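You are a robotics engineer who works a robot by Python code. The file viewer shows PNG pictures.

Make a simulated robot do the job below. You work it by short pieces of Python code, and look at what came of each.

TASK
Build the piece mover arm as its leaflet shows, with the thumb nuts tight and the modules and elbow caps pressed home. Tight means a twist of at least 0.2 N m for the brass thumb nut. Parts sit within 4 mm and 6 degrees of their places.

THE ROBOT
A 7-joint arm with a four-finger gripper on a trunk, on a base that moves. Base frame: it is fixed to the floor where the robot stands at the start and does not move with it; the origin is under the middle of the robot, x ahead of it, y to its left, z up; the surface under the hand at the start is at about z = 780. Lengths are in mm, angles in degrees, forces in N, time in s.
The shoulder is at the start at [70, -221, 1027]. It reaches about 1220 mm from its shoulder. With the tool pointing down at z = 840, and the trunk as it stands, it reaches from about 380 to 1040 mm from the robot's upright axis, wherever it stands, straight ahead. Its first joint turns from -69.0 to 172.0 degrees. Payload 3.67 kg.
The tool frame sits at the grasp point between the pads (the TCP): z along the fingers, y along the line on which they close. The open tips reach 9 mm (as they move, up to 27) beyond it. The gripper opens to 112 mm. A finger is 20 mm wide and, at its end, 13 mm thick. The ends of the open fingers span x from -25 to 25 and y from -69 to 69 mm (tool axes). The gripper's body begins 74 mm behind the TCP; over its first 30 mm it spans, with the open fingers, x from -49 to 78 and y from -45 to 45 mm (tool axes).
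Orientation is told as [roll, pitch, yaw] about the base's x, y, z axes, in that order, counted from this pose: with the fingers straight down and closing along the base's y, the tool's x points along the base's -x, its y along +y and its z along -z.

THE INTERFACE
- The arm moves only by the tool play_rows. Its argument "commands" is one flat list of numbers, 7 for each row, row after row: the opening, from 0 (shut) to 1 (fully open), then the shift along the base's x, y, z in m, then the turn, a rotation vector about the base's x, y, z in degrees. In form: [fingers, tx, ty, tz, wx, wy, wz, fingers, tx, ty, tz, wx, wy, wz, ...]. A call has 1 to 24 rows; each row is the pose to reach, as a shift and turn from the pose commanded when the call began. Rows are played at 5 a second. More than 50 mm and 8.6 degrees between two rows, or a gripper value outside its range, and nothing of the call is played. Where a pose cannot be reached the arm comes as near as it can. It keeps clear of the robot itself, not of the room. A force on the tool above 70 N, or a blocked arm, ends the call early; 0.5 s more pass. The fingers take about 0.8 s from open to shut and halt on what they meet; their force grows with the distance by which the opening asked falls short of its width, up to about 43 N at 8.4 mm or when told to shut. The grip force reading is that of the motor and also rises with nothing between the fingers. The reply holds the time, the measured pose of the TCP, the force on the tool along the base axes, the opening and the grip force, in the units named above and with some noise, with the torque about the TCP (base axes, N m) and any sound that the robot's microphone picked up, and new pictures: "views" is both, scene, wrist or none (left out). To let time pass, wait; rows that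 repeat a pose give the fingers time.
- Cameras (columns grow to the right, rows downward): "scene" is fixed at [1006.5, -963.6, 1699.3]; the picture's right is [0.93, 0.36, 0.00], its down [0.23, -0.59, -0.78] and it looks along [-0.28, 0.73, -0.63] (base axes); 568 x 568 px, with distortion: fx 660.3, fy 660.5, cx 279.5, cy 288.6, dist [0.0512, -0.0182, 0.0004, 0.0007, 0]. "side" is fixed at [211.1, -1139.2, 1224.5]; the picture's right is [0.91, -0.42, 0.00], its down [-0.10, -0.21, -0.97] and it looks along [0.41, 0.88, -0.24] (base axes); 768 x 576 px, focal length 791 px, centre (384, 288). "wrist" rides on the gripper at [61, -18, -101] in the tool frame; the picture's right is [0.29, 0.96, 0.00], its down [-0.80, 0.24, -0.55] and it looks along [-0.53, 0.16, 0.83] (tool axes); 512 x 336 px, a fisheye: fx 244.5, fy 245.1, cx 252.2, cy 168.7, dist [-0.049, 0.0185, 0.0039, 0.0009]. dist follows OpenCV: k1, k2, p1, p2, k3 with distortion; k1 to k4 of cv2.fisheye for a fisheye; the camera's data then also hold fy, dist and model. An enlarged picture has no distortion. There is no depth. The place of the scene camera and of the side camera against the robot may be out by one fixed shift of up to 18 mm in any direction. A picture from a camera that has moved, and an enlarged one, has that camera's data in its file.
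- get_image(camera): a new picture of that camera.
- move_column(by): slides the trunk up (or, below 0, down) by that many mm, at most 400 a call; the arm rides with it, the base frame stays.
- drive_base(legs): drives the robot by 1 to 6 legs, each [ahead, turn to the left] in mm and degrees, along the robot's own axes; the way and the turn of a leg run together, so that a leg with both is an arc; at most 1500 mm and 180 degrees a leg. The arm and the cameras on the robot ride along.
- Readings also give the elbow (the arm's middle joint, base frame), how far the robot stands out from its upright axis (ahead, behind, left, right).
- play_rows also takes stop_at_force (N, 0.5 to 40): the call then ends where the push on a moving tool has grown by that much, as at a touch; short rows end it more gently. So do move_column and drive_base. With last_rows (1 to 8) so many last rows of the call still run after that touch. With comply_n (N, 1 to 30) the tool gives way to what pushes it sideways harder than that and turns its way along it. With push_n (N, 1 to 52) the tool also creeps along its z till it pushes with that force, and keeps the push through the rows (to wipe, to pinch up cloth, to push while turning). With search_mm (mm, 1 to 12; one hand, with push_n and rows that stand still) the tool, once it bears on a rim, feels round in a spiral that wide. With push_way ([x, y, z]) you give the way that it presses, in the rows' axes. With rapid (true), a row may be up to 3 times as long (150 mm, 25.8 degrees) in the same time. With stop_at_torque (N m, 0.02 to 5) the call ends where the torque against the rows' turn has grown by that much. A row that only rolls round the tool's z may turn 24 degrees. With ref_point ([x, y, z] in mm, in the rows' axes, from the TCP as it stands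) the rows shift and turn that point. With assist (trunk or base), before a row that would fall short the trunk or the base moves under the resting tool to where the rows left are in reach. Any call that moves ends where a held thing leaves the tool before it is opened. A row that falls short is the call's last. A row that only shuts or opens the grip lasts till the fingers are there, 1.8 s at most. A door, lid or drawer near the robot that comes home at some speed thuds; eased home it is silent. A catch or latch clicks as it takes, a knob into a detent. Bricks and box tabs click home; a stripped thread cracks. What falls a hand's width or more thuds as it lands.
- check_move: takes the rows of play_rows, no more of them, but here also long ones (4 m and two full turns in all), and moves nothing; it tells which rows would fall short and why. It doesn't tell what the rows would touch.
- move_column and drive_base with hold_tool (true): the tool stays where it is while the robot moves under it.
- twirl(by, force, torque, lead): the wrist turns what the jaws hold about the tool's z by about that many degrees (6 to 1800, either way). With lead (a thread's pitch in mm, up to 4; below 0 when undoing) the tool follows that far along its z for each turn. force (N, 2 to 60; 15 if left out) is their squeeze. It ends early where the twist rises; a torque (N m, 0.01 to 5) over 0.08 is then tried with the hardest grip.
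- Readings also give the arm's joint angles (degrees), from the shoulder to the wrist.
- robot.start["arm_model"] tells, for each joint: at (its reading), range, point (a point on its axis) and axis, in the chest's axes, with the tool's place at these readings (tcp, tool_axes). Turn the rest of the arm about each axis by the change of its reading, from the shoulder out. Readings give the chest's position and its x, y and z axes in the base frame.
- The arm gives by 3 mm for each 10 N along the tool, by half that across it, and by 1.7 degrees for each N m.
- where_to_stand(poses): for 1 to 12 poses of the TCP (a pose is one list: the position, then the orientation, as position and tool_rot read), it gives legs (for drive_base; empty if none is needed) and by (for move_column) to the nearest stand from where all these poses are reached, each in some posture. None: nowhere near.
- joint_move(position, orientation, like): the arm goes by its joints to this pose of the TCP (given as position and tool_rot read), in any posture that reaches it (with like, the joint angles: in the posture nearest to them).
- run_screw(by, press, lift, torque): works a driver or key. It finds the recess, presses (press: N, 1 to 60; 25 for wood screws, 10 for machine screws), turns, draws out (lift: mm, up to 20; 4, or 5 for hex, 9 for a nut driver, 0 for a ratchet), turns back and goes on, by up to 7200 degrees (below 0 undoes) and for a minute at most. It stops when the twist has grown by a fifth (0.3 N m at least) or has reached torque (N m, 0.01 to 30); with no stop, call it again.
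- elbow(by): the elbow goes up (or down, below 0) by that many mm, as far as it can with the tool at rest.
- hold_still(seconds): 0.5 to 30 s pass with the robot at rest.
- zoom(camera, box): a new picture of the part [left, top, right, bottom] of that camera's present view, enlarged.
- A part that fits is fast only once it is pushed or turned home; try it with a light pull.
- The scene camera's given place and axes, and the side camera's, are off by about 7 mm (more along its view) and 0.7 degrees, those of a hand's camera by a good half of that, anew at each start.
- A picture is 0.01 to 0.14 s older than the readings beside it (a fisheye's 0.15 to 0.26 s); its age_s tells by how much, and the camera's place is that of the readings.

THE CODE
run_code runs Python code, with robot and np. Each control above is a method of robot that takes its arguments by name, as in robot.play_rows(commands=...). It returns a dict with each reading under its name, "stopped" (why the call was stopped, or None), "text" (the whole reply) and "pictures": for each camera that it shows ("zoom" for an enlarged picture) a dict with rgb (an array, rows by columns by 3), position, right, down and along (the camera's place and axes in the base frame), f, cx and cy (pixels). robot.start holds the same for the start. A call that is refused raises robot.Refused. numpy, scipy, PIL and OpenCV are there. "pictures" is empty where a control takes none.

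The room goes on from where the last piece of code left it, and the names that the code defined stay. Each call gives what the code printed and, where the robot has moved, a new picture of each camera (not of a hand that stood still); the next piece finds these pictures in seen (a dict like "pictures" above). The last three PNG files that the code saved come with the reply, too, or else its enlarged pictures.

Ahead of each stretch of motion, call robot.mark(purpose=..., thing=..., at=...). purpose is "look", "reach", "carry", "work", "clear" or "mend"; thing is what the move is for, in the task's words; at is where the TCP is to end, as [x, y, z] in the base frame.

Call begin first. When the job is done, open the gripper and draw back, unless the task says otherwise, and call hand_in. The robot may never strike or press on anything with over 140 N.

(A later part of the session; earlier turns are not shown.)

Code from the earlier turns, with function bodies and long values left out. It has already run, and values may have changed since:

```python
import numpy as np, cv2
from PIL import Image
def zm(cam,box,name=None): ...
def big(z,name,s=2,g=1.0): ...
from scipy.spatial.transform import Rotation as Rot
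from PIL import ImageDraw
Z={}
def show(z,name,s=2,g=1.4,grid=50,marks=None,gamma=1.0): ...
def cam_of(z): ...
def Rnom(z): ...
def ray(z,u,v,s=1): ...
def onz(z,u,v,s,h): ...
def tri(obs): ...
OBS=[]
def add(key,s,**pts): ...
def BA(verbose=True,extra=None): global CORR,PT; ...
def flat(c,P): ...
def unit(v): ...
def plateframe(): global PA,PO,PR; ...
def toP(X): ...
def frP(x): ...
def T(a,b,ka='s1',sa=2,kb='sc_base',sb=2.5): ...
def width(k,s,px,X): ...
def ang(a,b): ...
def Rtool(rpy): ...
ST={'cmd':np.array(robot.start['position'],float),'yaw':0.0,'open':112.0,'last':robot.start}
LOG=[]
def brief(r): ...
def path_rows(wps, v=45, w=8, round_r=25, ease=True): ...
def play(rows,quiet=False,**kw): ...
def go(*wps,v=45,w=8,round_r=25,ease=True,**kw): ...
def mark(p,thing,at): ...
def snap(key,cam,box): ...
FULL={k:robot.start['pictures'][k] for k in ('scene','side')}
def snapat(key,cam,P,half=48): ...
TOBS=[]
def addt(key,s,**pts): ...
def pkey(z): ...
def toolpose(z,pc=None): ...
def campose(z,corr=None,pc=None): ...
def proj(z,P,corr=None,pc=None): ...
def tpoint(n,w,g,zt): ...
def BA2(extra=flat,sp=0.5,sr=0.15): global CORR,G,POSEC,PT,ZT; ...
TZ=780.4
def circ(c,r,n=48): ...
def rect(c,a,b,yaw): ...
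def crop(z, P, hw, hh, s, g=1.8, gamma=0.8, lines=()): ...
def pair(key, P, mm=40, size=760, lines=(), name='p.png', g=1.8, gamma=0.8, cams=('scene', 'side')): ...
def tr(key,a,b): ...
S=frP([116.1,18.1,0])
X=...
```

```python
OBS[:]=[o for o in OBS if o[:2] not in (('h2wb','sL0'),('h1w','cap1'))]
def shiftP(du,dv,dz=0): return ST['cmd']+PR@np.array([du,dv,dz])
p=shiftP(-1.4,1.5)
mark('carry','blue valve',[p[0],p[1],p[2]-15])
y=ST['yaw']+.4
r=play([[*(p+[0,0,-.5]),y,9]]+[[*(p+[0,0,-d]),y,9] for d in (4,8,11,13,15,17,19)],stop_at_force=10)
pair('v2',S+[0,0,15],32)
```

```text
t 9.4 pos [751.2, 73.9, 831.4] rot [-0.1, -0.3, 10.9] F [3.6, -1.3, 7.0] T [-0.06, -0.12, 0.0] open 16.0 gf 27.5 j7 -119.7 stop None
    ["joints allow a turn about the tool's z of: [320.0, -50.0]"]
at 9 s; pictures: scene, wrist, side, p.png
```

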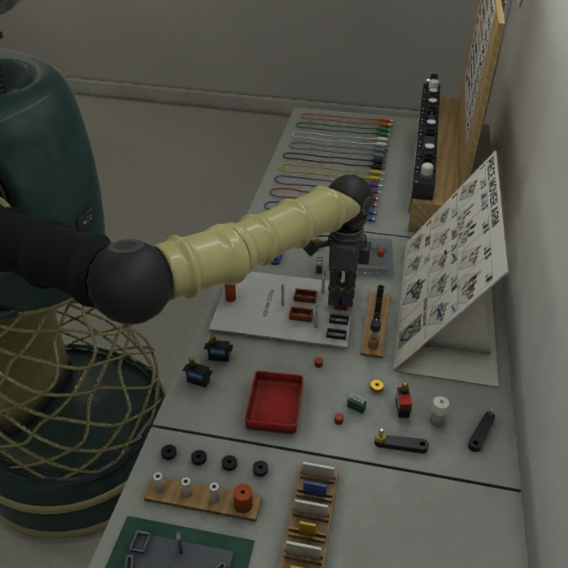

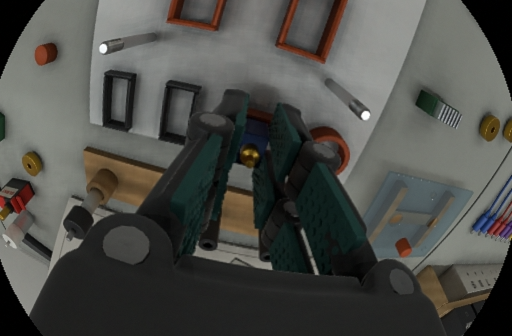

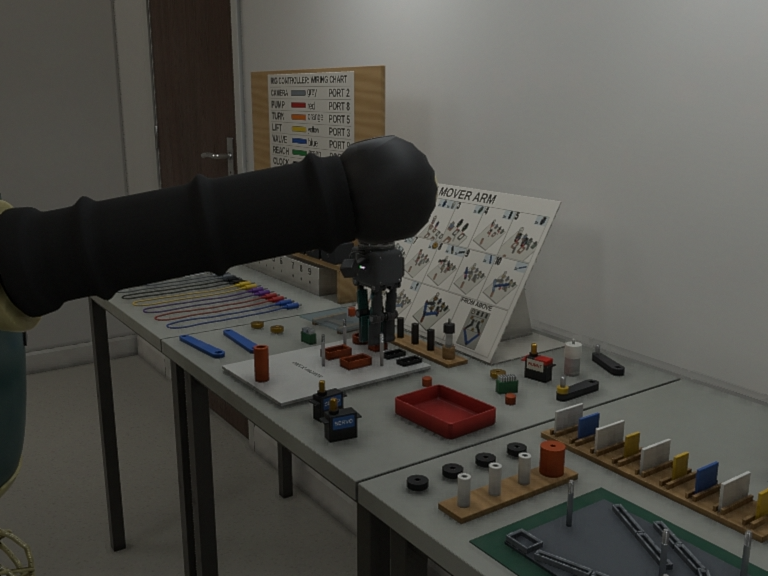

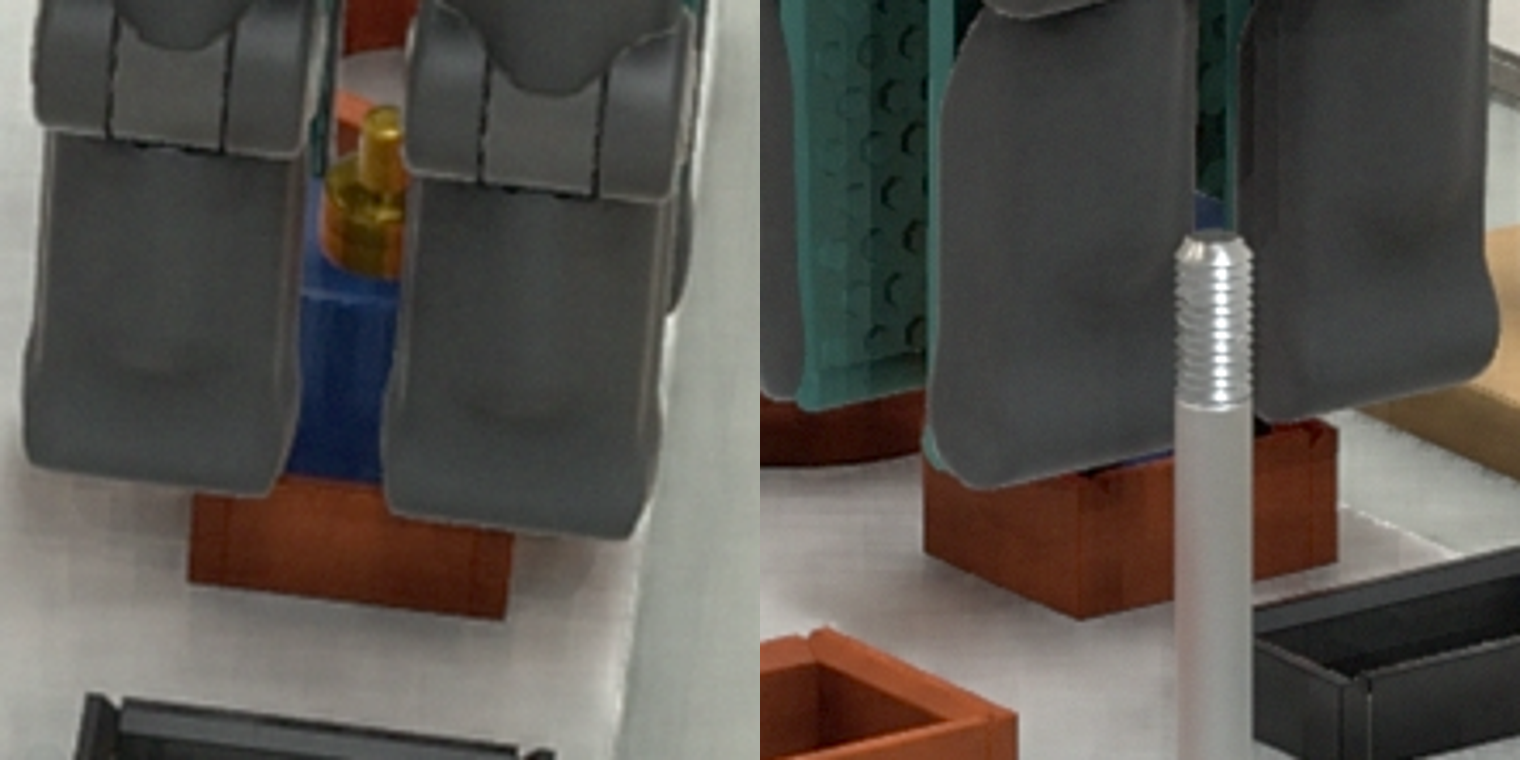

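```python
BA2(sp=0.8)
print('leaflet',[tri([(FULL['side'],*a,1),(FULL['scene'],*b,1)])[0].round(0) for a,b in (((561,201),(508,274)),((414,180),(496,151)),((489,362),(395,367)))])
M=PT['mot'].copy(); print('pump',M, onz(Z['sc_rr'],402,363,2,TZ+51), onz(Z['s3'],905,311,2,TZ+51))
c=ST['cmd'].copy()
mark('clear','blue valve',[c[0],c[1],900])
play([[c[0],c[1],c[2]+2,ST['yaw'],28]],quiet=True)
mark('reach','pump',[M[0],M[1],880])
r=go((c[0],c[1],912,ST['yaw'],28),(M[0],M[1],912,11,42),(M[0],M[1],876,11,42),round_r=28)
pair('m',M+[0,0,5],45)
```

```text
{'scene': array([ 8.67, -2.58, 10.72, -0.42,  0.07, -0.58]), 'side': array([ 0.14, -2.37, 16.55, -0.25, -0.49, -0.12]), 'wrist': array([ 0.4 ,  0.21,  1.79,  0.28, -0.  ,  0.08])} rms 0.53
G [  24.81    5.2     0.56   18.97  -41.57  -87.21 -129.26] ZT {16: np.float64(28.72), 36: np.float64(27.2), 112: np.float64(8.93)}
[ 510.9  235.2 1098.4] [-0.35 -0.26 -0.58 -0.11 -0.07 -0.04]
[ 677.7 -111.5  875.8] [-0.2   0.41 -0.24  0.13 -0.05  0.03]
[753.1  72.8 845.2] [ 0.6  -0.21  1.57  0.05  0.04 -0.08]
[(('sd_deck', 'c10'), array([ 2.1, -2.5]))]
plate [642.66  33.34 788.78] 11.41 table 780.3 valve [ 679.2 -108.2  822.9] len 278.93 199.1
leaflet [array([1049.,  -31., 1042.]), array([ 977.,  387., 1043.]), array([900., -52., 785.])]
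pump [ 997.38117524 -148.1007815   839.24841537] [ 997.43587502 -148.25490838  831.4       ] [ 996.44512688 -149.14779769  831.4       ]
t 13.4 pos [996.7, -149.3, 875.3] rot [0.1, 0.1, 11.1] F [-0.8, 0.2, -0.8] T [0.01, 0.0, -0.01] open 41.7 gf 0.0 j7 -160.2 stop None
    ["joints allow a turn about the tool's z of: [340.0, -10.0]"]
at 13 s; pictures: scene, wrist, side, p.png
```

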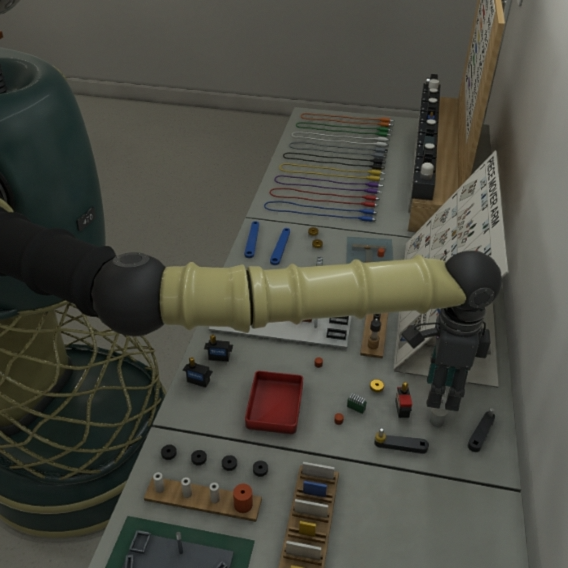

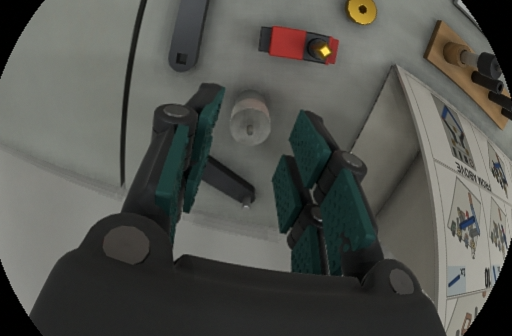

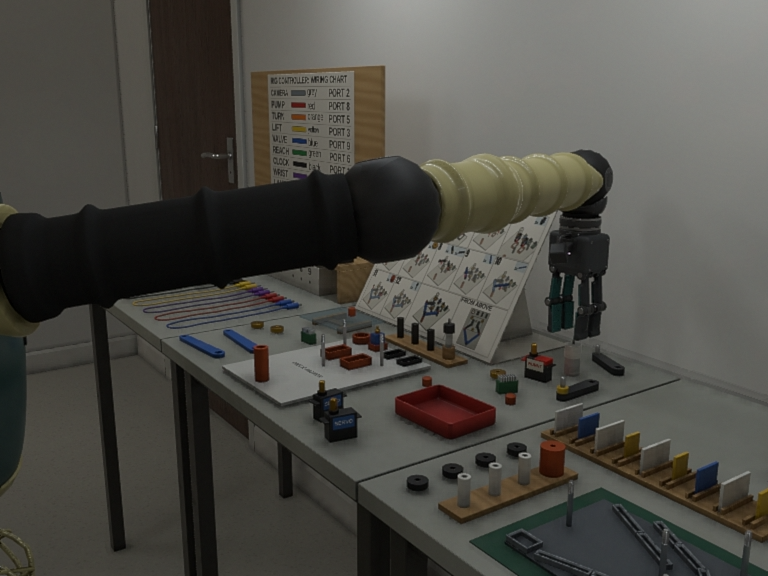

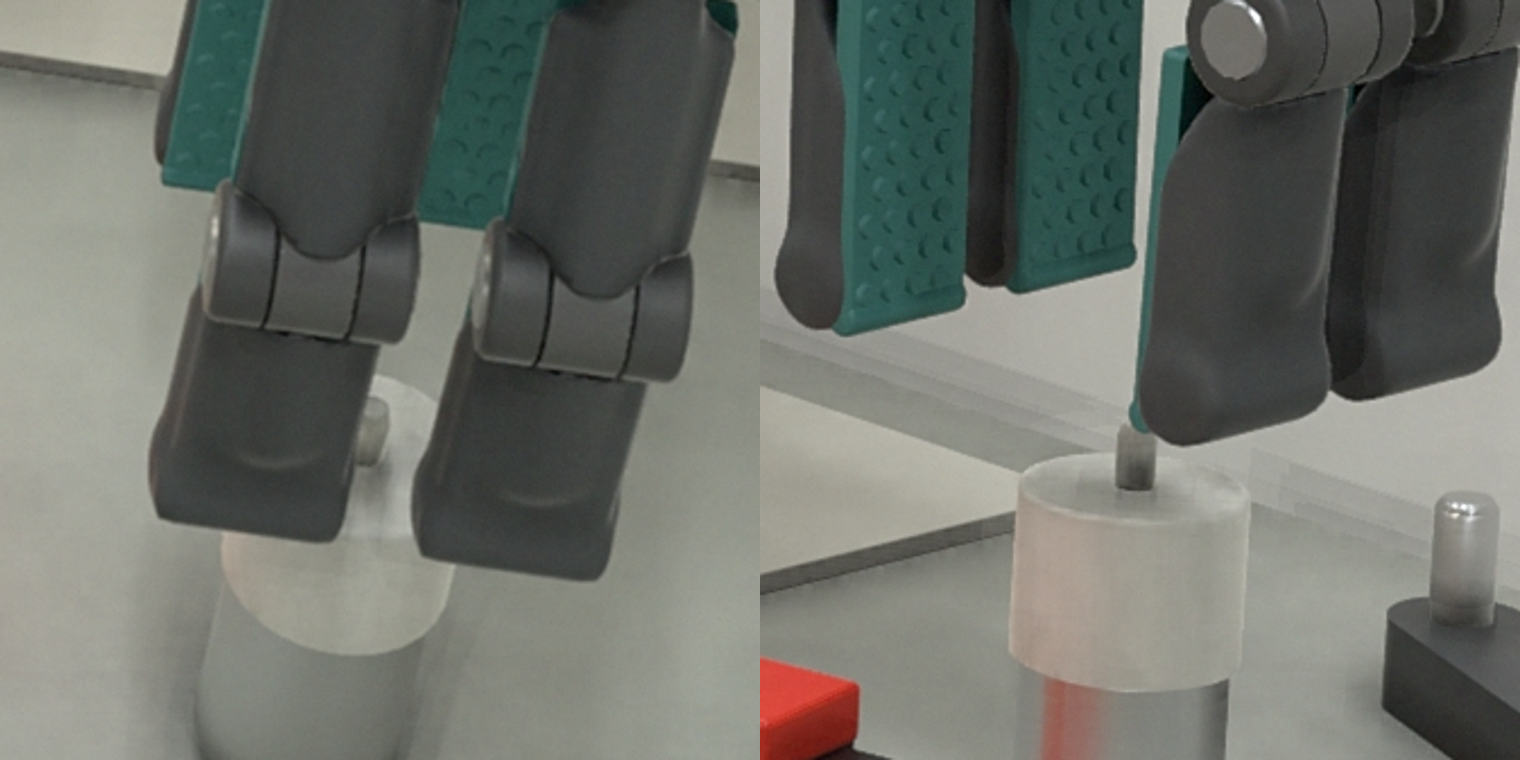

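```python
show(snap('h3w','wrist',[165,0,385,215]),'a.png',2.5,1.5)
```

```text
at 13 s; pictures: a.png
```

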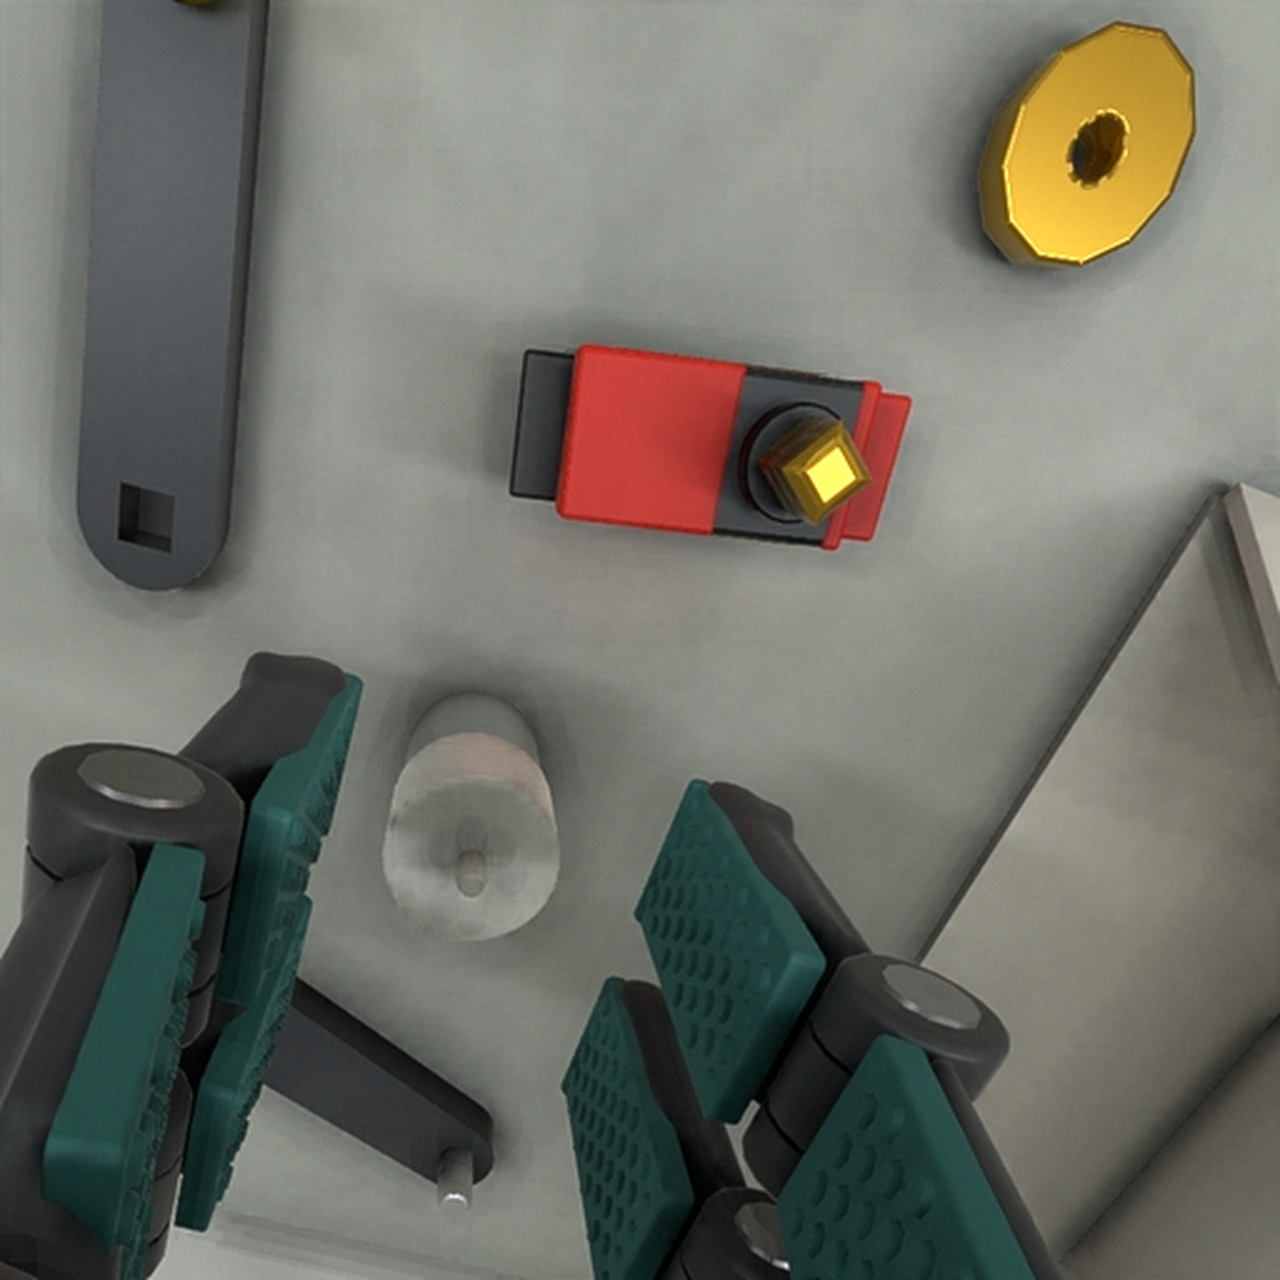

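```python
add('h3w',2.5,n3=(1098,147),burnt=(829,474),ckYh=(146,517),mot=(471,880),ckPp=(455,1197))
addt('h3w',2.5,Pa=(692,782),Pb=(634,914),Pc=(606,979),Pd=(562,1086),Ma=(363,682))
addt('mR',1,Pa=(847,337),Pb=(966,306),Pc=(1020,294),Pd=(1137,265)); addt('mL',1,Pa=(163,185))
TOBS[:]=[o for o in TOBS if o[0]!='vR']
BA2(sp=0.8)
M=PT['mot'].copy(); print(M, toolpose(Z['h3w'])[0], ST['cmd'])
print([ (l[0].round(1), (np.array(l[2]['position'])-l[0]).round(1)) for l in LOG])
```

```text
{'scene': array([ 8.38, -1.93,  8.88, -0.41,  0.08, -0.54]), 'side': array([-0.29, -2.22, 14.42, -0.25, -0.45, -0.12]), 'wrist': array([ 0.46, -0.03,  1.45,  0.18, -0.05,  0.04])} rms 0.58
G [  25.08    5.03    0.7    18.99  -41.58  -87.4  -129.5 ] ZT {36: np.float64(27.26), 42: np.float64(26.96), 112: np.float64(8.93)}
[ 510.9  235.2 1098.4] [-0.44 -0.14 -0.58 -0.09  0.01 -0.08]
[ 677.7 -111.5  875.8] [-0.13 -0.22 -0.48  0.14  0.01  0.02]
[753.1  72.8 845.2] [ 0.77 -0.31  1.26  0.04  0.08 -0.1 ]
[ 996.7 -149.3  875.3] [-0.08  0.79  0.23 -0.05 -0.18 -0.04]
[(('sd_deck', 'c10'), array([ 2.1, -2.5])), (('mR', 'Pc'), array([ 2.5, -1. ]))]
plate [642.74  33.02 788.41] 11.38 table 779.92 valve [ 679.2 -108.8  822.6] len 279.37 199.39
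[ 997.78943261 -148.81951999  838.842374  ] [ 996.6169323  -148.51388847  875.53248303] [ 997.38117524 -148.1007815   876.        ]
[(array([ 677.3, -111.8,  875. ]), array([0.4, 0.3, 0.8])), (array([ 679.2, -108.9,  822.6]), array([-0.8,  1.3,  0.2])), (array([ 679.2, -108.9,  822.6]), array([-0.2,  1.2,  0.1])), (array([753. ,  73.1, 847. ]), array([ 0.1, -0.3, -1.8])), (array([751.3,  74.3, 828. ]), array([-0.1, -0.4,  3.4])), (array([751.3,  74.3, 830. ]), array([-0.6, -0.1,  0. ])), (array([ 997.4, -148.1,  876. ]), array([-0.7, -1.2, -0.7]))]
at 13 s; pictures: none, as the robot has not moved
```

```python
LB=np.array([900.,-55,782]); LU=np.array([149.,21,260]); LV=np.array([-72.,421,0])
_g=np.array([LB+a*LU+b*LV for a in np.linspace(0,1,40) for b in np.linspace(0,1,60)])
def leafclear(rows):
    rows=np.atleast_2d(rows); rows=np.vstack([np.r_[ST['cmd'],ST['yaw'],ST['open']],rows]); best=1e9
    for a,b in zip(rows[:-1],rows[1:]):
        for t in (0,.33,.66,1):
            q=a+(b-a)*t; d=(_g-q[:3])@Rtool([0,0,q[3]])
            for lo,hi in (((-26,-q[4]/2-18,-74),(26,q[4]/2+18,28)),((-52,-47,-150),(85,47,-74)),((-60,-60,-290),(60,60,-150))):
                best=min(best,np.linalg.norm(np.maximum(0,np.maximum(np.array(lo)-d,d-np.array(hi))),axis=1).min())
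    return round(best,1)
_go=go
def go(*wps,v=45,w=8,round_r=25,ease=True,**kw):
    rows=path_rows(wps,v,w,round_r,ease); c=leafclear(rows)
    assert c>12,('leaflet',c)
    return play(rows,**kw)
def grip(w,**kw): return play([[*ST['cmd'],ST['yaw'],w]],**kw)
mark('reach','pump',[M[0],M[1],839])
go((M[0]+.3,M[1],839,11,36),v=25,quiet=True)
grip(15)
S=frP([116,68.1,0]); print(S)
mark('carry','pump',[S[0],S[1],848])
r=go((M[0],M[1],915,11,15),(830,-100,920,11,15),(S[0],S[1],915,PA,15),(S[0],S[1],866,PA,15),round_r=35)
pair('m',S+[0,0,22],32)
```

```text
t 14.9 pos [996.1, -148.1, 840.3] rot [0.1, 0.1, 11.1] F [-0.2, -1.2, 0.2] T [-0.01, 0.0, 0.01] open 26.1 gf 42.5 j7 -159.9 stop None
    ['mean force: [-0.27, 0.2, 0.57]', "joints allow a turn about the tool's z of: [340.0, -10.0]"]
[743.02353387 122.66753295 788.40697925]
t 17.9 pos [740.5, 124.0, 864.8] rot [0.1, 0.1, 11.1] F [0.7, -0.8, -0.5] T [-0.04, 0.01, 0.02] open 26.1 gf 42.5 j7 -118.0 stop None
    ["joints allow a turn about the tool's z of: [320.0, -50.0]"]
at 18 s; pictures: scene, wrist, side, p.png
```

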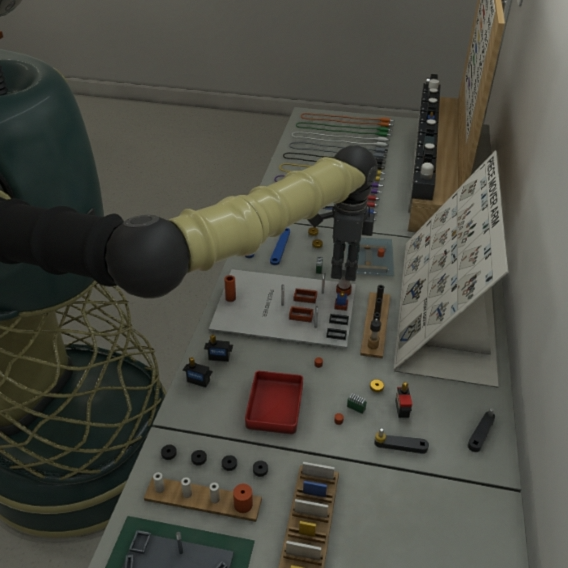

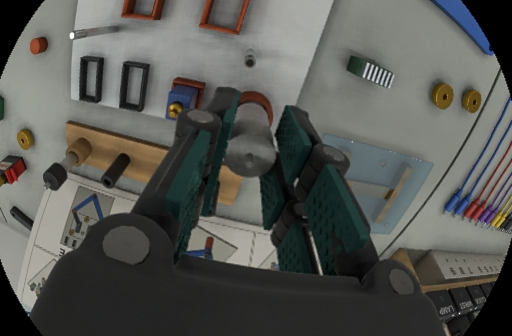

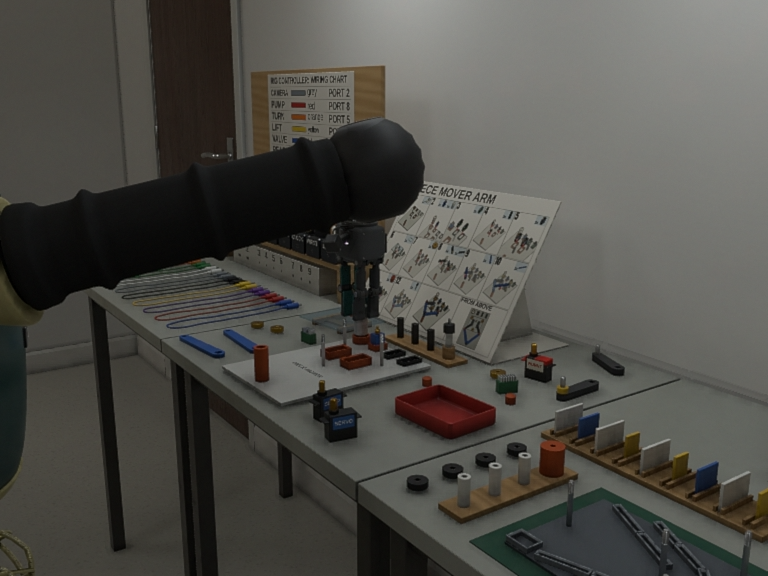

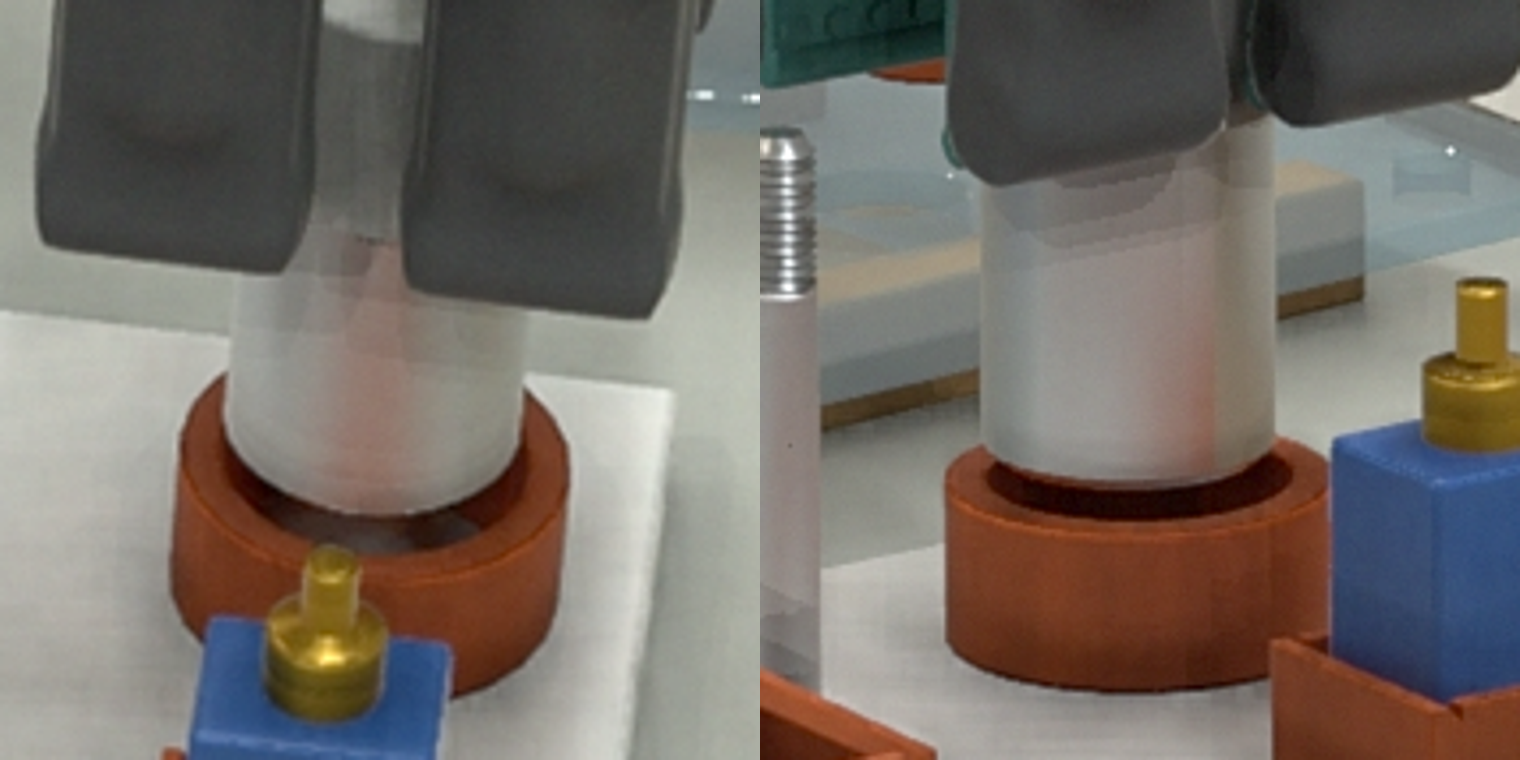

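```python
def axis2(key,a,b):
    p1,d1=ray(Z[key+'L'],*a); p2,d2=ray(Z[key+'R'],*b)
    t=np.linalg.solve(np.c_[d1[:2],-d2[:2]],(p2-p1)[:2]); A=p1+d1*t[0]; B=p2+d2*t[1]
    return A,B[2]
A,zb=axis2('m',(373.5,415),(1127.5,440)); print(toP(A),zb-PO[2])
A2,zb=axis2('m',(374.5,458),(1141,483)); print(toP(A2),zb-PO[2])
print(proj(Z['mL'],PT['ring']),proj(Z['mR'],PT['ring']), toP(PT['ring']))
print('cmd',toP(ST['cmd']),'read',toP(ST['last']['position']))
z=snap('h4w','wrist',[200,30,300,130]); 
im,zz=crop(z,S+[0,0,25],200,220,2,1.3,.9,lines=[(circ(frP([116,68.1,14]),16.3),(0,255,0))]); im.save('a.png')
```

```text
[115.47741276  69.35481287  17.32165516] 16.568052451816698
[115.94318628  68.06997322  13.7738275 ] 13.032186695560767
[374.7494096  456.36118127] [1139.82390246  473.5699426 ] [115.94393507  68.23671489  13.81786994]
cmd [116.          68.1         77.59302075] read [113.78888178  69.90406426  76.39302075]
at 18 s; pictures: a.png
```

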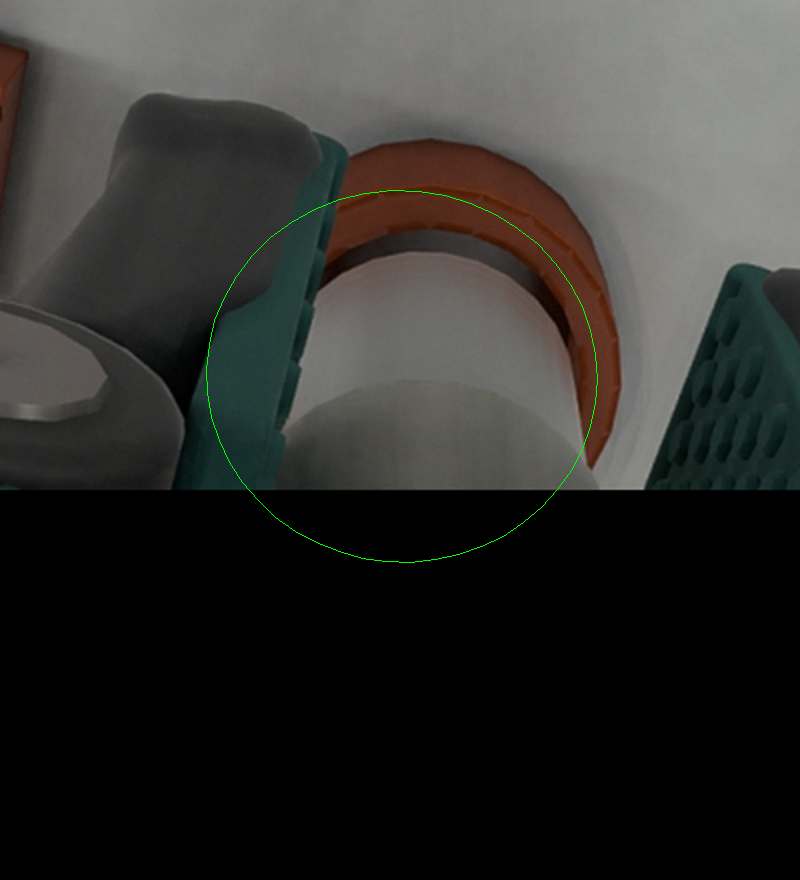

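```python
def insert(p,y,w,depths,f=10,**kw):
    return play([[*(p+[0,0,-d]),y,w] for d in depths],stop_at_force=f,**kw)
p=shiftP(.5,-1.2)
r=insert(p,ST['yaw'],15,(.5,2,5,9,13,16,18,20,22))
pair('m2',S+[0,0,22],32)
```

```text
t 19.5 pos [742.2, 121.9, 862.9] rot [0.1, 0.1, 11.1] F [-0.4, 0.3, 1.4] T [-0.01, -0.03, 0.02] open 26.1 gf 41.7 j7 -118.2 stop stopped in row 5: the force on the tool changed by as much as was asked; the commanded pose now lies on the row's line, as far along as the tool got
    ["joints allow a turn about the tool's z of: [320.0, -50.0]", "stopped in row 5: the force on the tool changed by as much as was asked; the commanded pose now lies on the row's line, as far along as the tool got"]
at 19 s; pictures: scene, wrist, side, p.png
```

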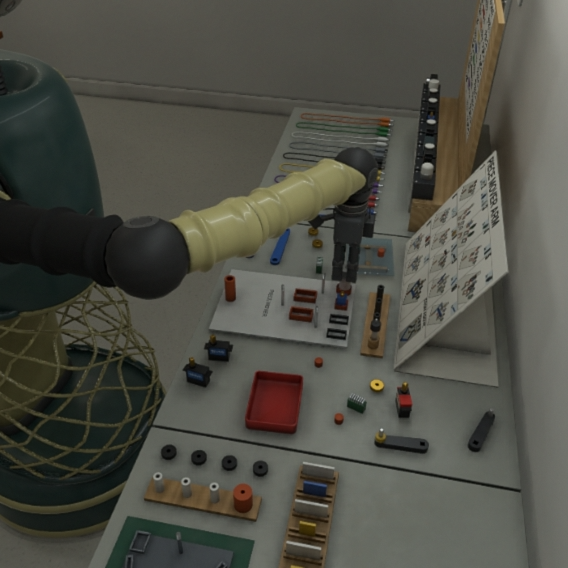

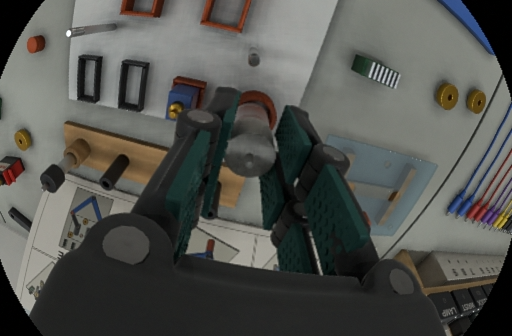

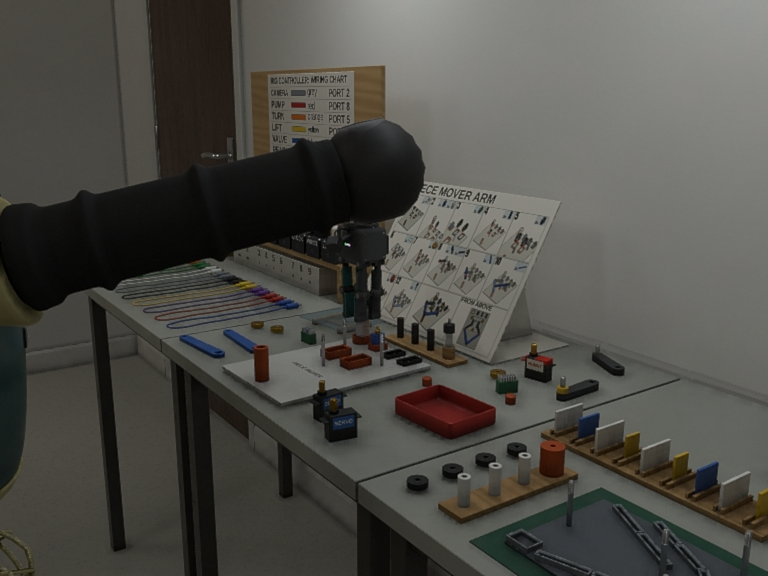

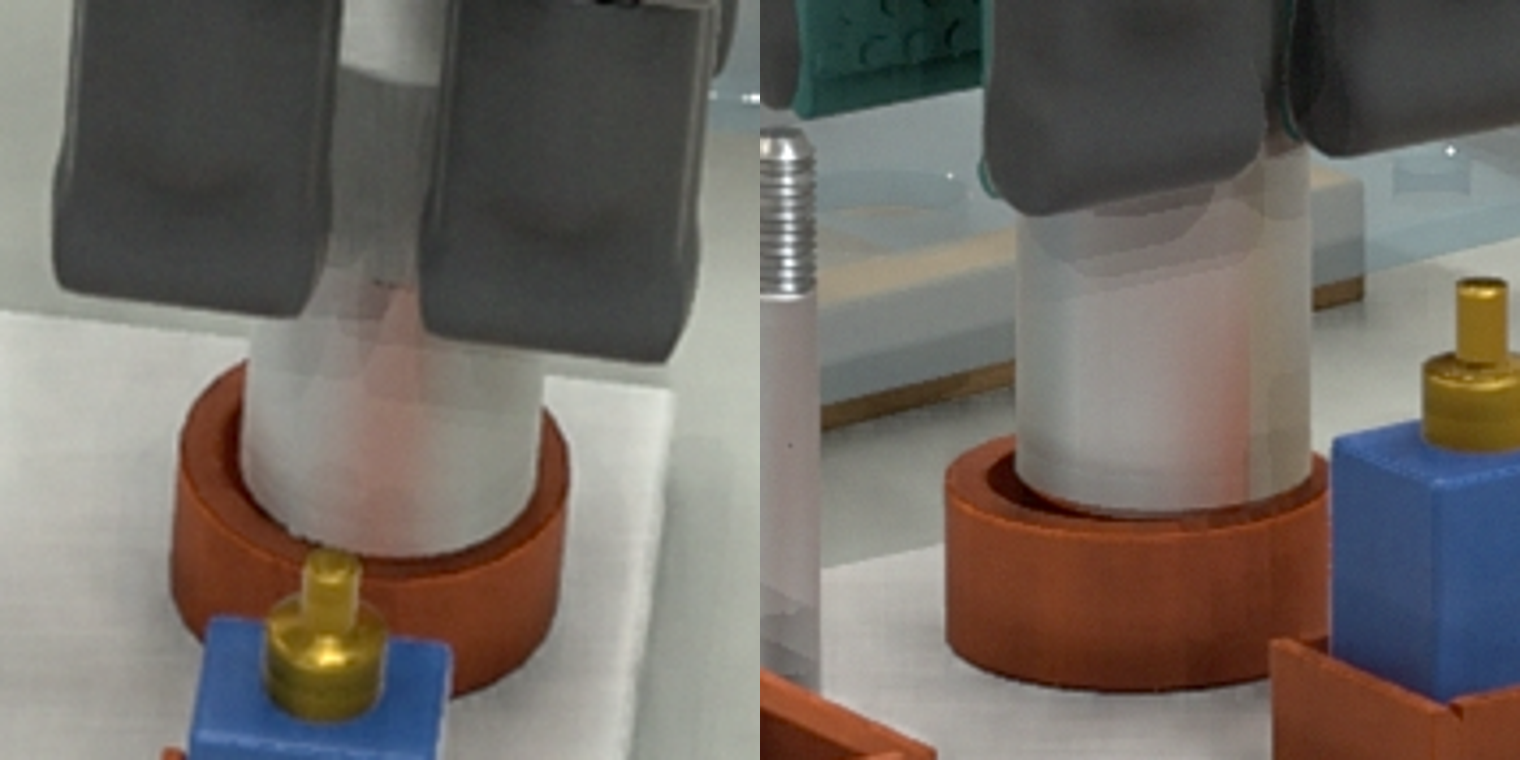

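```python
A,zb=axis2('m2',(389.5,455),(1163.5,470)); print(toP(A),zb-PO[2])
print('cmd',toP(p),'read',toP(ST['last']['position']))
for k in ('msceneL','mscene','m2scene'):
    if k in Z: print(k,Z[k]['age_s'])
for l in LOG[-6:]:
    r=l[2]; print(r['t'],l[0].round(1),r['position'],r['chest position'],r['joint angles'],r['robot x, y, heading'])
AM=robot.start['arm_model']
def fk(q,r):
    p=np.array(AM['tcp'],float); R=np.array(AM['tool_axes'],float).T
    for i in range(6,-1,-1):
        Q=Rot.from_rotvec(np.radians(q[i]-AM['at'][i])*unit(AM['axis'][i])).as_matrix(); c=np.array(AM['point'][i]); p=c+Q@(p-c); R=Q@R
    C=np.array(r['chest axes']).T
    return np.array(r['chest position'])+C@p
for l in LOG: print(l[2]['t'],(fk(l[2]['joint angles'],l[2])-l[2]['position']).round(1))
print(seen['wrist']['position'], Z['h4w']['position'])
```

```text
[117.23466025  66.59877849  15.47026355] 14.308245442965926
cmd [116.5         66.9         77.59302075] read [115.04124768  67.50999249  74.49302075]
mscene 0.025
m2scene 0.015
10.2 [751.3  74.3 830. ] [750.7, 74.2, 830.0] [-0.1, -0.1, 1028.9] [101.7, 19.7, 77.1, 92.9, 100.5, 80.7, -119.8] [1.2, -3.2, -0.0]
13.4 [ 997.4 -148.1  876. ] [996.7, -149.3, 875.3] [-0.1, -1.4, 1029.6] [99.2, 19.8, 78.1, 51.7, 102.3, 88.6, -160.2] [1.2, -3.2, -0.0]
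14.4 [ 998.1 -148.8  839. ] [997.3, -148.7, 839.9] [-0.1, -1.5, 1029.6] [97.3, 20.0, 77.5, 52.2, 101.6, 86.4, -160.0] [1.2, -3.2, -0.0]
14.9 [ 998.1 -148.8  839. ] [996.1, -148.1, 840.3] [-0.1, -1.4, 1029.6] [97.3, 20.1, 77.5, 52.4, 101.6, 86.4, -159.9] [1.2, -3.2, -0.0]
17.9 [743.  122.7 866. ] [740.5, 124.0, 864.8] [0.8, -0.5, 1025.7] [103.7, 15.1, 78.8, 90.5, 103.4, 82.5, -118.0] [1.2, -3.2, -0.0]
19.5 [742.2 121.9 862.9] [742.2, 121.9, 862.9] [0.8, -0.6, 1025.5] [103.6, 15.3, 78.7, 90.3, 103.3, 82.4, -118.2] [1.2, -3.2, -0.0]
2.9 [-0.5  2.  -0.1]
4.4 [ 0.2 -1.8  0.7]
5.3 [-0.4 -0.6  1.7]
7.5 [ 0.4 -0.1  0.7]
9.4 [-0.8  0.7  0.2]
10.2 [ 0.3 -0.   0.4]
13.4 [-0.8 -0.2  1.3]
14.4 [-0.9 -1.4  1.1]
14.9 [-0.4 -2.1  0.4]
17.9 [-0.2  0.  -0.4]
19.5 [ 1.2 -0.9 -0. ]
[685.4  90.7 962. ] [684.   94.  966.3]
at 19 s; pictures: none, as the robot has not moved
```

```python
def play(rows,quiet=False,**kw):
    rows=np.atleast_2d(np.array(rows,float)); r=None
    for i in range(0,len(rows),24):
        ch=rows[i:i+24]; cmd=[]
        for q in ch: cmd+=[float(np.clip(q[4]/112,0,1)),*map(float,(q[:3]-ST['cmd'])/1000),0.,0.,float(q[3]-ST['yaw'])]
        r=robot.play_rows(commands=cmd,**kw); ST['last']=r
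        ST['open']=ch[-1][4]
        if r['stopped'] or 'push_n' in kw or 'comply_n' in kw:
            m=np.array(r['position'],float)
            if r['stopped'] and "row's line" in r['stopped'] and np.ptp(ch[:,:2],axis=0).max()<.01: m[:2]=ch[-1][:2]
            else: ST['yaw']+= (r['tool_rot'][2]-ST['yaw']+180)%360-180
            if r['stopped'] and "row's line" in r['stopped'] and np.ptp(ch[:,3])<.01: ST['yaw']=ch[-1][3]
            ST['cmd']=m; LOG.append((ST['cmd'].copy(),ST['yaw'],r)); break
        ST['cmd']=ch[-1][:3].copy(); ST['yaw']=ch[-1][3]; LOG.append((ST['cmd'].copy(),ST['yaw'],r))
    if not quiet: brief(r)
    return r
def brief(r):
    print('t',r['t'],'pos',r['position'],'P',toP(r['position']).round(1),'cmdP',toP(ST['cmd']).round(1),'rot',r['tool_rot'],'F',r['contact_force'],'T',r['wrist_torque'],'open',r['opening'],'gf',r['gripper_force'],'j7',r['joint angles'][6])
    known=('t:','position','tool_rot','contact_force','wrist_torque','opening','gripper_force','joint angles','elbow','trunk travel','robot x','stands out','chest','at ','joints allow')
    ex=[l for l in r['text'].split('\n') if not l.startswith(known)]
    if ex: print('   ',ex)
ST['cmd']=np.array([p[0],p[1],862.9]); ST['yaw']=PA
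p=shiftP(-1.3,1.6)
mark('carry','pump',[p[0],p[1],848])
r=insert(p,ST['yaw'],15,(-.8,-.3,1.5,4,8,12,15,17,19),f=10)
pair('m2',S+[0,0,22],32)
```

```text
t 21.5 pos [741.8, 122.6, 849.1] P [114.8  68.3  60.7] cmdP [115.2  68.5  55.5] rot [0.0, 0.0, 11.1] F [0.7, -2.0, 9.5] T [-0.05, 0.0, 0.0] open 26.1 gf 42.2 j7 -117.8
at 22 s; pictures: scene, wrist, side, p.png
```

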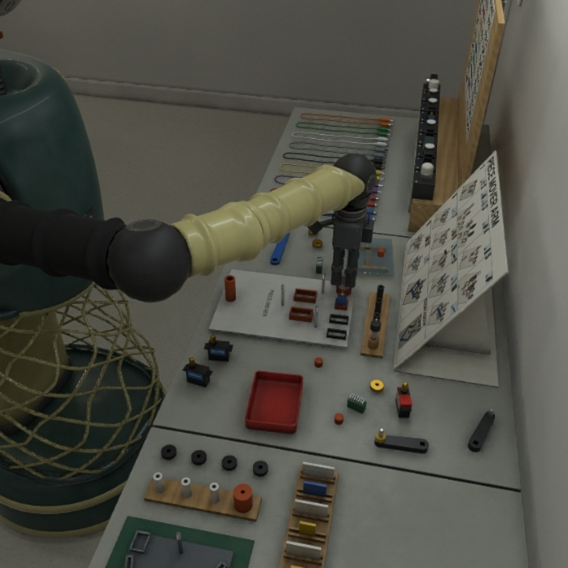

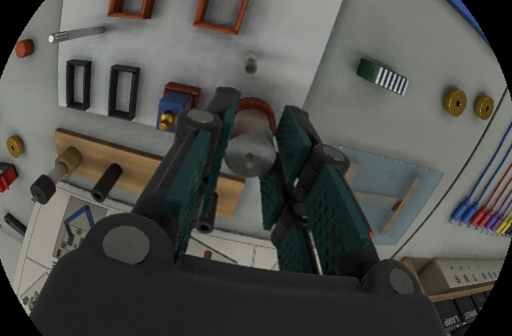

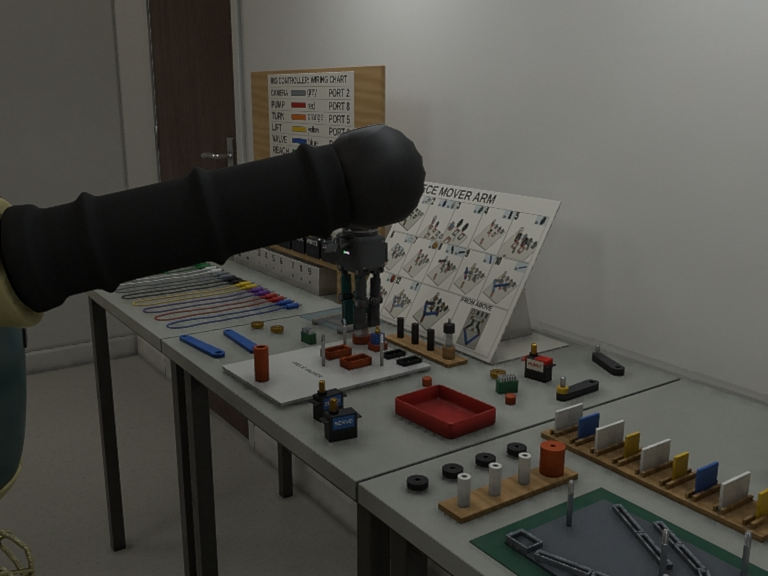

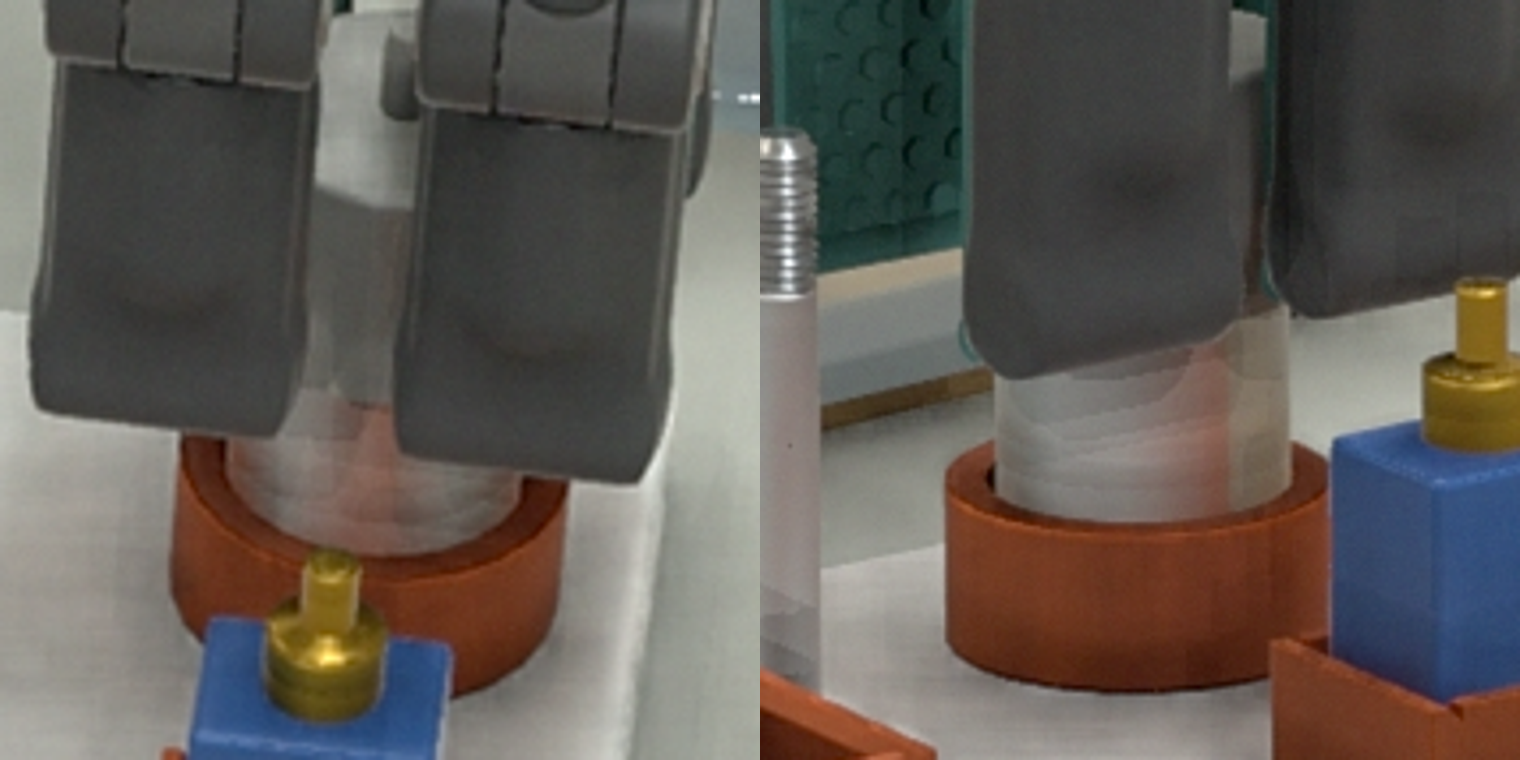

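```python
def path_rows(wps,v=45,w=8,round_r=25,ease=True):
    P=[np.r_[ST['cmd'],ST['yaw'],ST['open']]]+[np.array(q,float) for q in wps]
    pts=[P[0]]
    for i in range(1,len(P)-1):
        a,b,c=P[i-1],P[i],P[i+1]
        la=max(np.linalg.norm((a-b)[:3]),1e-6); lc=max(np.linalg.norm((c-b)[:3]),1e-6)
        ra=min(round_r,la*.5); rc=min(round_r,lc*.5)
        s=b+(a-b)*ra/la; e=b+(c-b)*rc/lc
        pts+=[(1-t)**2*s+2*t*(1-t)*b+t*t*e for t in np.linspace(0,1,12)]
    pts.append(P[-1]); pts=np.array(pts)
    d=np.diff(pts,axis=0); cost=np.maximum(np.linalg.norm(d[:,:3],axis=1)/v,np.abs(d[:,3])/w)+1e-6
    S=np.r_[0,np.cumsum(cost)]; L=S[-1]
    head=[.25,.6]; tail=[.7,.45,.25,.12,.05] if ease==2 else [.65,.35,.12]
    if not ease: head=[];tail=[]
    if ease and L<1.2: head=[.4]; tail=[.4,.2]
    n=max(0 if ease else 1,int(np.ceil(L-sum(head)-sum(tail)-1e-4)))
    sp=np.array(head+[1.]*n+tail)
    ss=np.cumsum(sp)/sp.sum()*L
    return np.array([[np.interp(s,S,pts[:,k]) for k in range(5)] for s in ss])
TZ=779.95
m=[onz(Z['s1'],*q,2,TZ) for q in ((9,374),(127,421),(198,405))]; print('mod1',np.round(m,1),ang(m[1],m[0]),(m[0]+m[2])/2)
q=[onz(Z['sc_l'],*q,2.5,TZ) for q in ((1242,755),(1317,761))]; print(np.round(q,1))
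# fin tops seen from the hand
f=[onz(Z['h2wb'],*q,2.5,TZ+28) for q in ((613,1003),(645,951),(731,977),(693,1022))]; print(np.round(f,1),np.mean(f,0),ang(np.add(f[0],f[1])/2,np.add(f[2],f[3])/2))
f=[onz(Z['w0'],*q,3,TZ+28) for q in ((976,988),(1049,988),(1051,1024),(980,1023))]; print(np.round(f,1),np.mean(f,0),ang(np.add(f[0],f[3])/2,np.add(f[2],f[1])/2))
print(PT['m20'],PT['m21'],ang(PT['m20'],PT['m21']))
```

```text
mod1 [[654.2 199.5 780. ]
 [662.9 170.  780. ]
 [675.2 172.9 780. ]] (106.42, 30.7) [664.70637622 186.1935554  779.95      ]
[[662.7 170.8 779.9]
 [675.9 174.3 780. ]]
[[674.4 175.5 808. ]
 [662.8 171.  808. ]
 [656.9 195.2 808. ]
 [668.1 198.  808. ]] [665.55240627 184.90905284 807.95      ] (104.64, 24.2)
[[660.  173.4 808. ]
 [652.5 198.5 808. ]
 [666.6 202.  808. ]
 [673.6 177.1 808. ]] [663.1851884  187.73441656 807.95      ] (106.18, 26.0)
[ 842.04674091 -175.98465696  779.81841711] [ 872.8288373  -181.30723819  779.88059632] (-9.81, 31.2)
at 22 s; pictures: none, as the robot has not moved
```

```python
c=ST['cmd'].copy()
mark('clear','pump',[c[0],c[1],890])
play([[c[0],c[1],c[2]+4,ST['yaw'],36]],quiet=True)
mark('reach','green module',[664.8,186.4,818])
go((c[0],c[1],895,ST['yaw'],36),(664.8,186.4,885,-70,28),(664.8,186.4,855,-74,28),(664.8,186.4,817.5,-74,26),round_r=18,v=40)
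grip(4)
S=frP([116.1,-27.6,0]); print(S)
mark('carry','green module',[S[0],S[1],826])
r=go((664.8,186.4,895,-70,4),(S[0]-15,S[1]+25,900,PA-3,4),(S[0],S[1],880,PA,4),(S[0],S[1],838,PA,4),round_r=25,ease=2)
pair('g',S+[0,0,15],32)
```

```text
t 25.9 pos [663.0, 185.3, 817.7] P [ 49.9 145.3  29.3] cmdP [ 51.9 146.   29.1] rot [0.1, -0.2, -74.1] F [-0.2, 0.1, 0.9] T [0.01, -0.02, -0.01] open 25.8 gf 0.0 j7 -23.6
t 26.4 pos [663.2, 185.2, 817.4] P [ 50.1 145.1  29. ] cmdP [ 51.9 146.   29.1] rot [0.0, -0.2, -74.1] F [0.5, 0.2, -0.3] T [-0.02, 0.03, 0.0] open 14.4 gf 40.6 j7 -23.6
    ['mean force: [-0.26, 0.09, 0.08]']
[761.99876933  28.86753061 788.40697925]
t 30.3 pos [761.7, 29.2, 836.5] P [115.9 -27.2  48.1] cmdP [116.1 -27.6  49.6] rot [0.1, 0.0, 11.4] F [0.3, 0.3, -0.8] T [0.0, -0.02, 0.01] open 14.4 gf 40.2 j7 -123.3
at 30 s; pictures: scene, wrist, side, p.png
```

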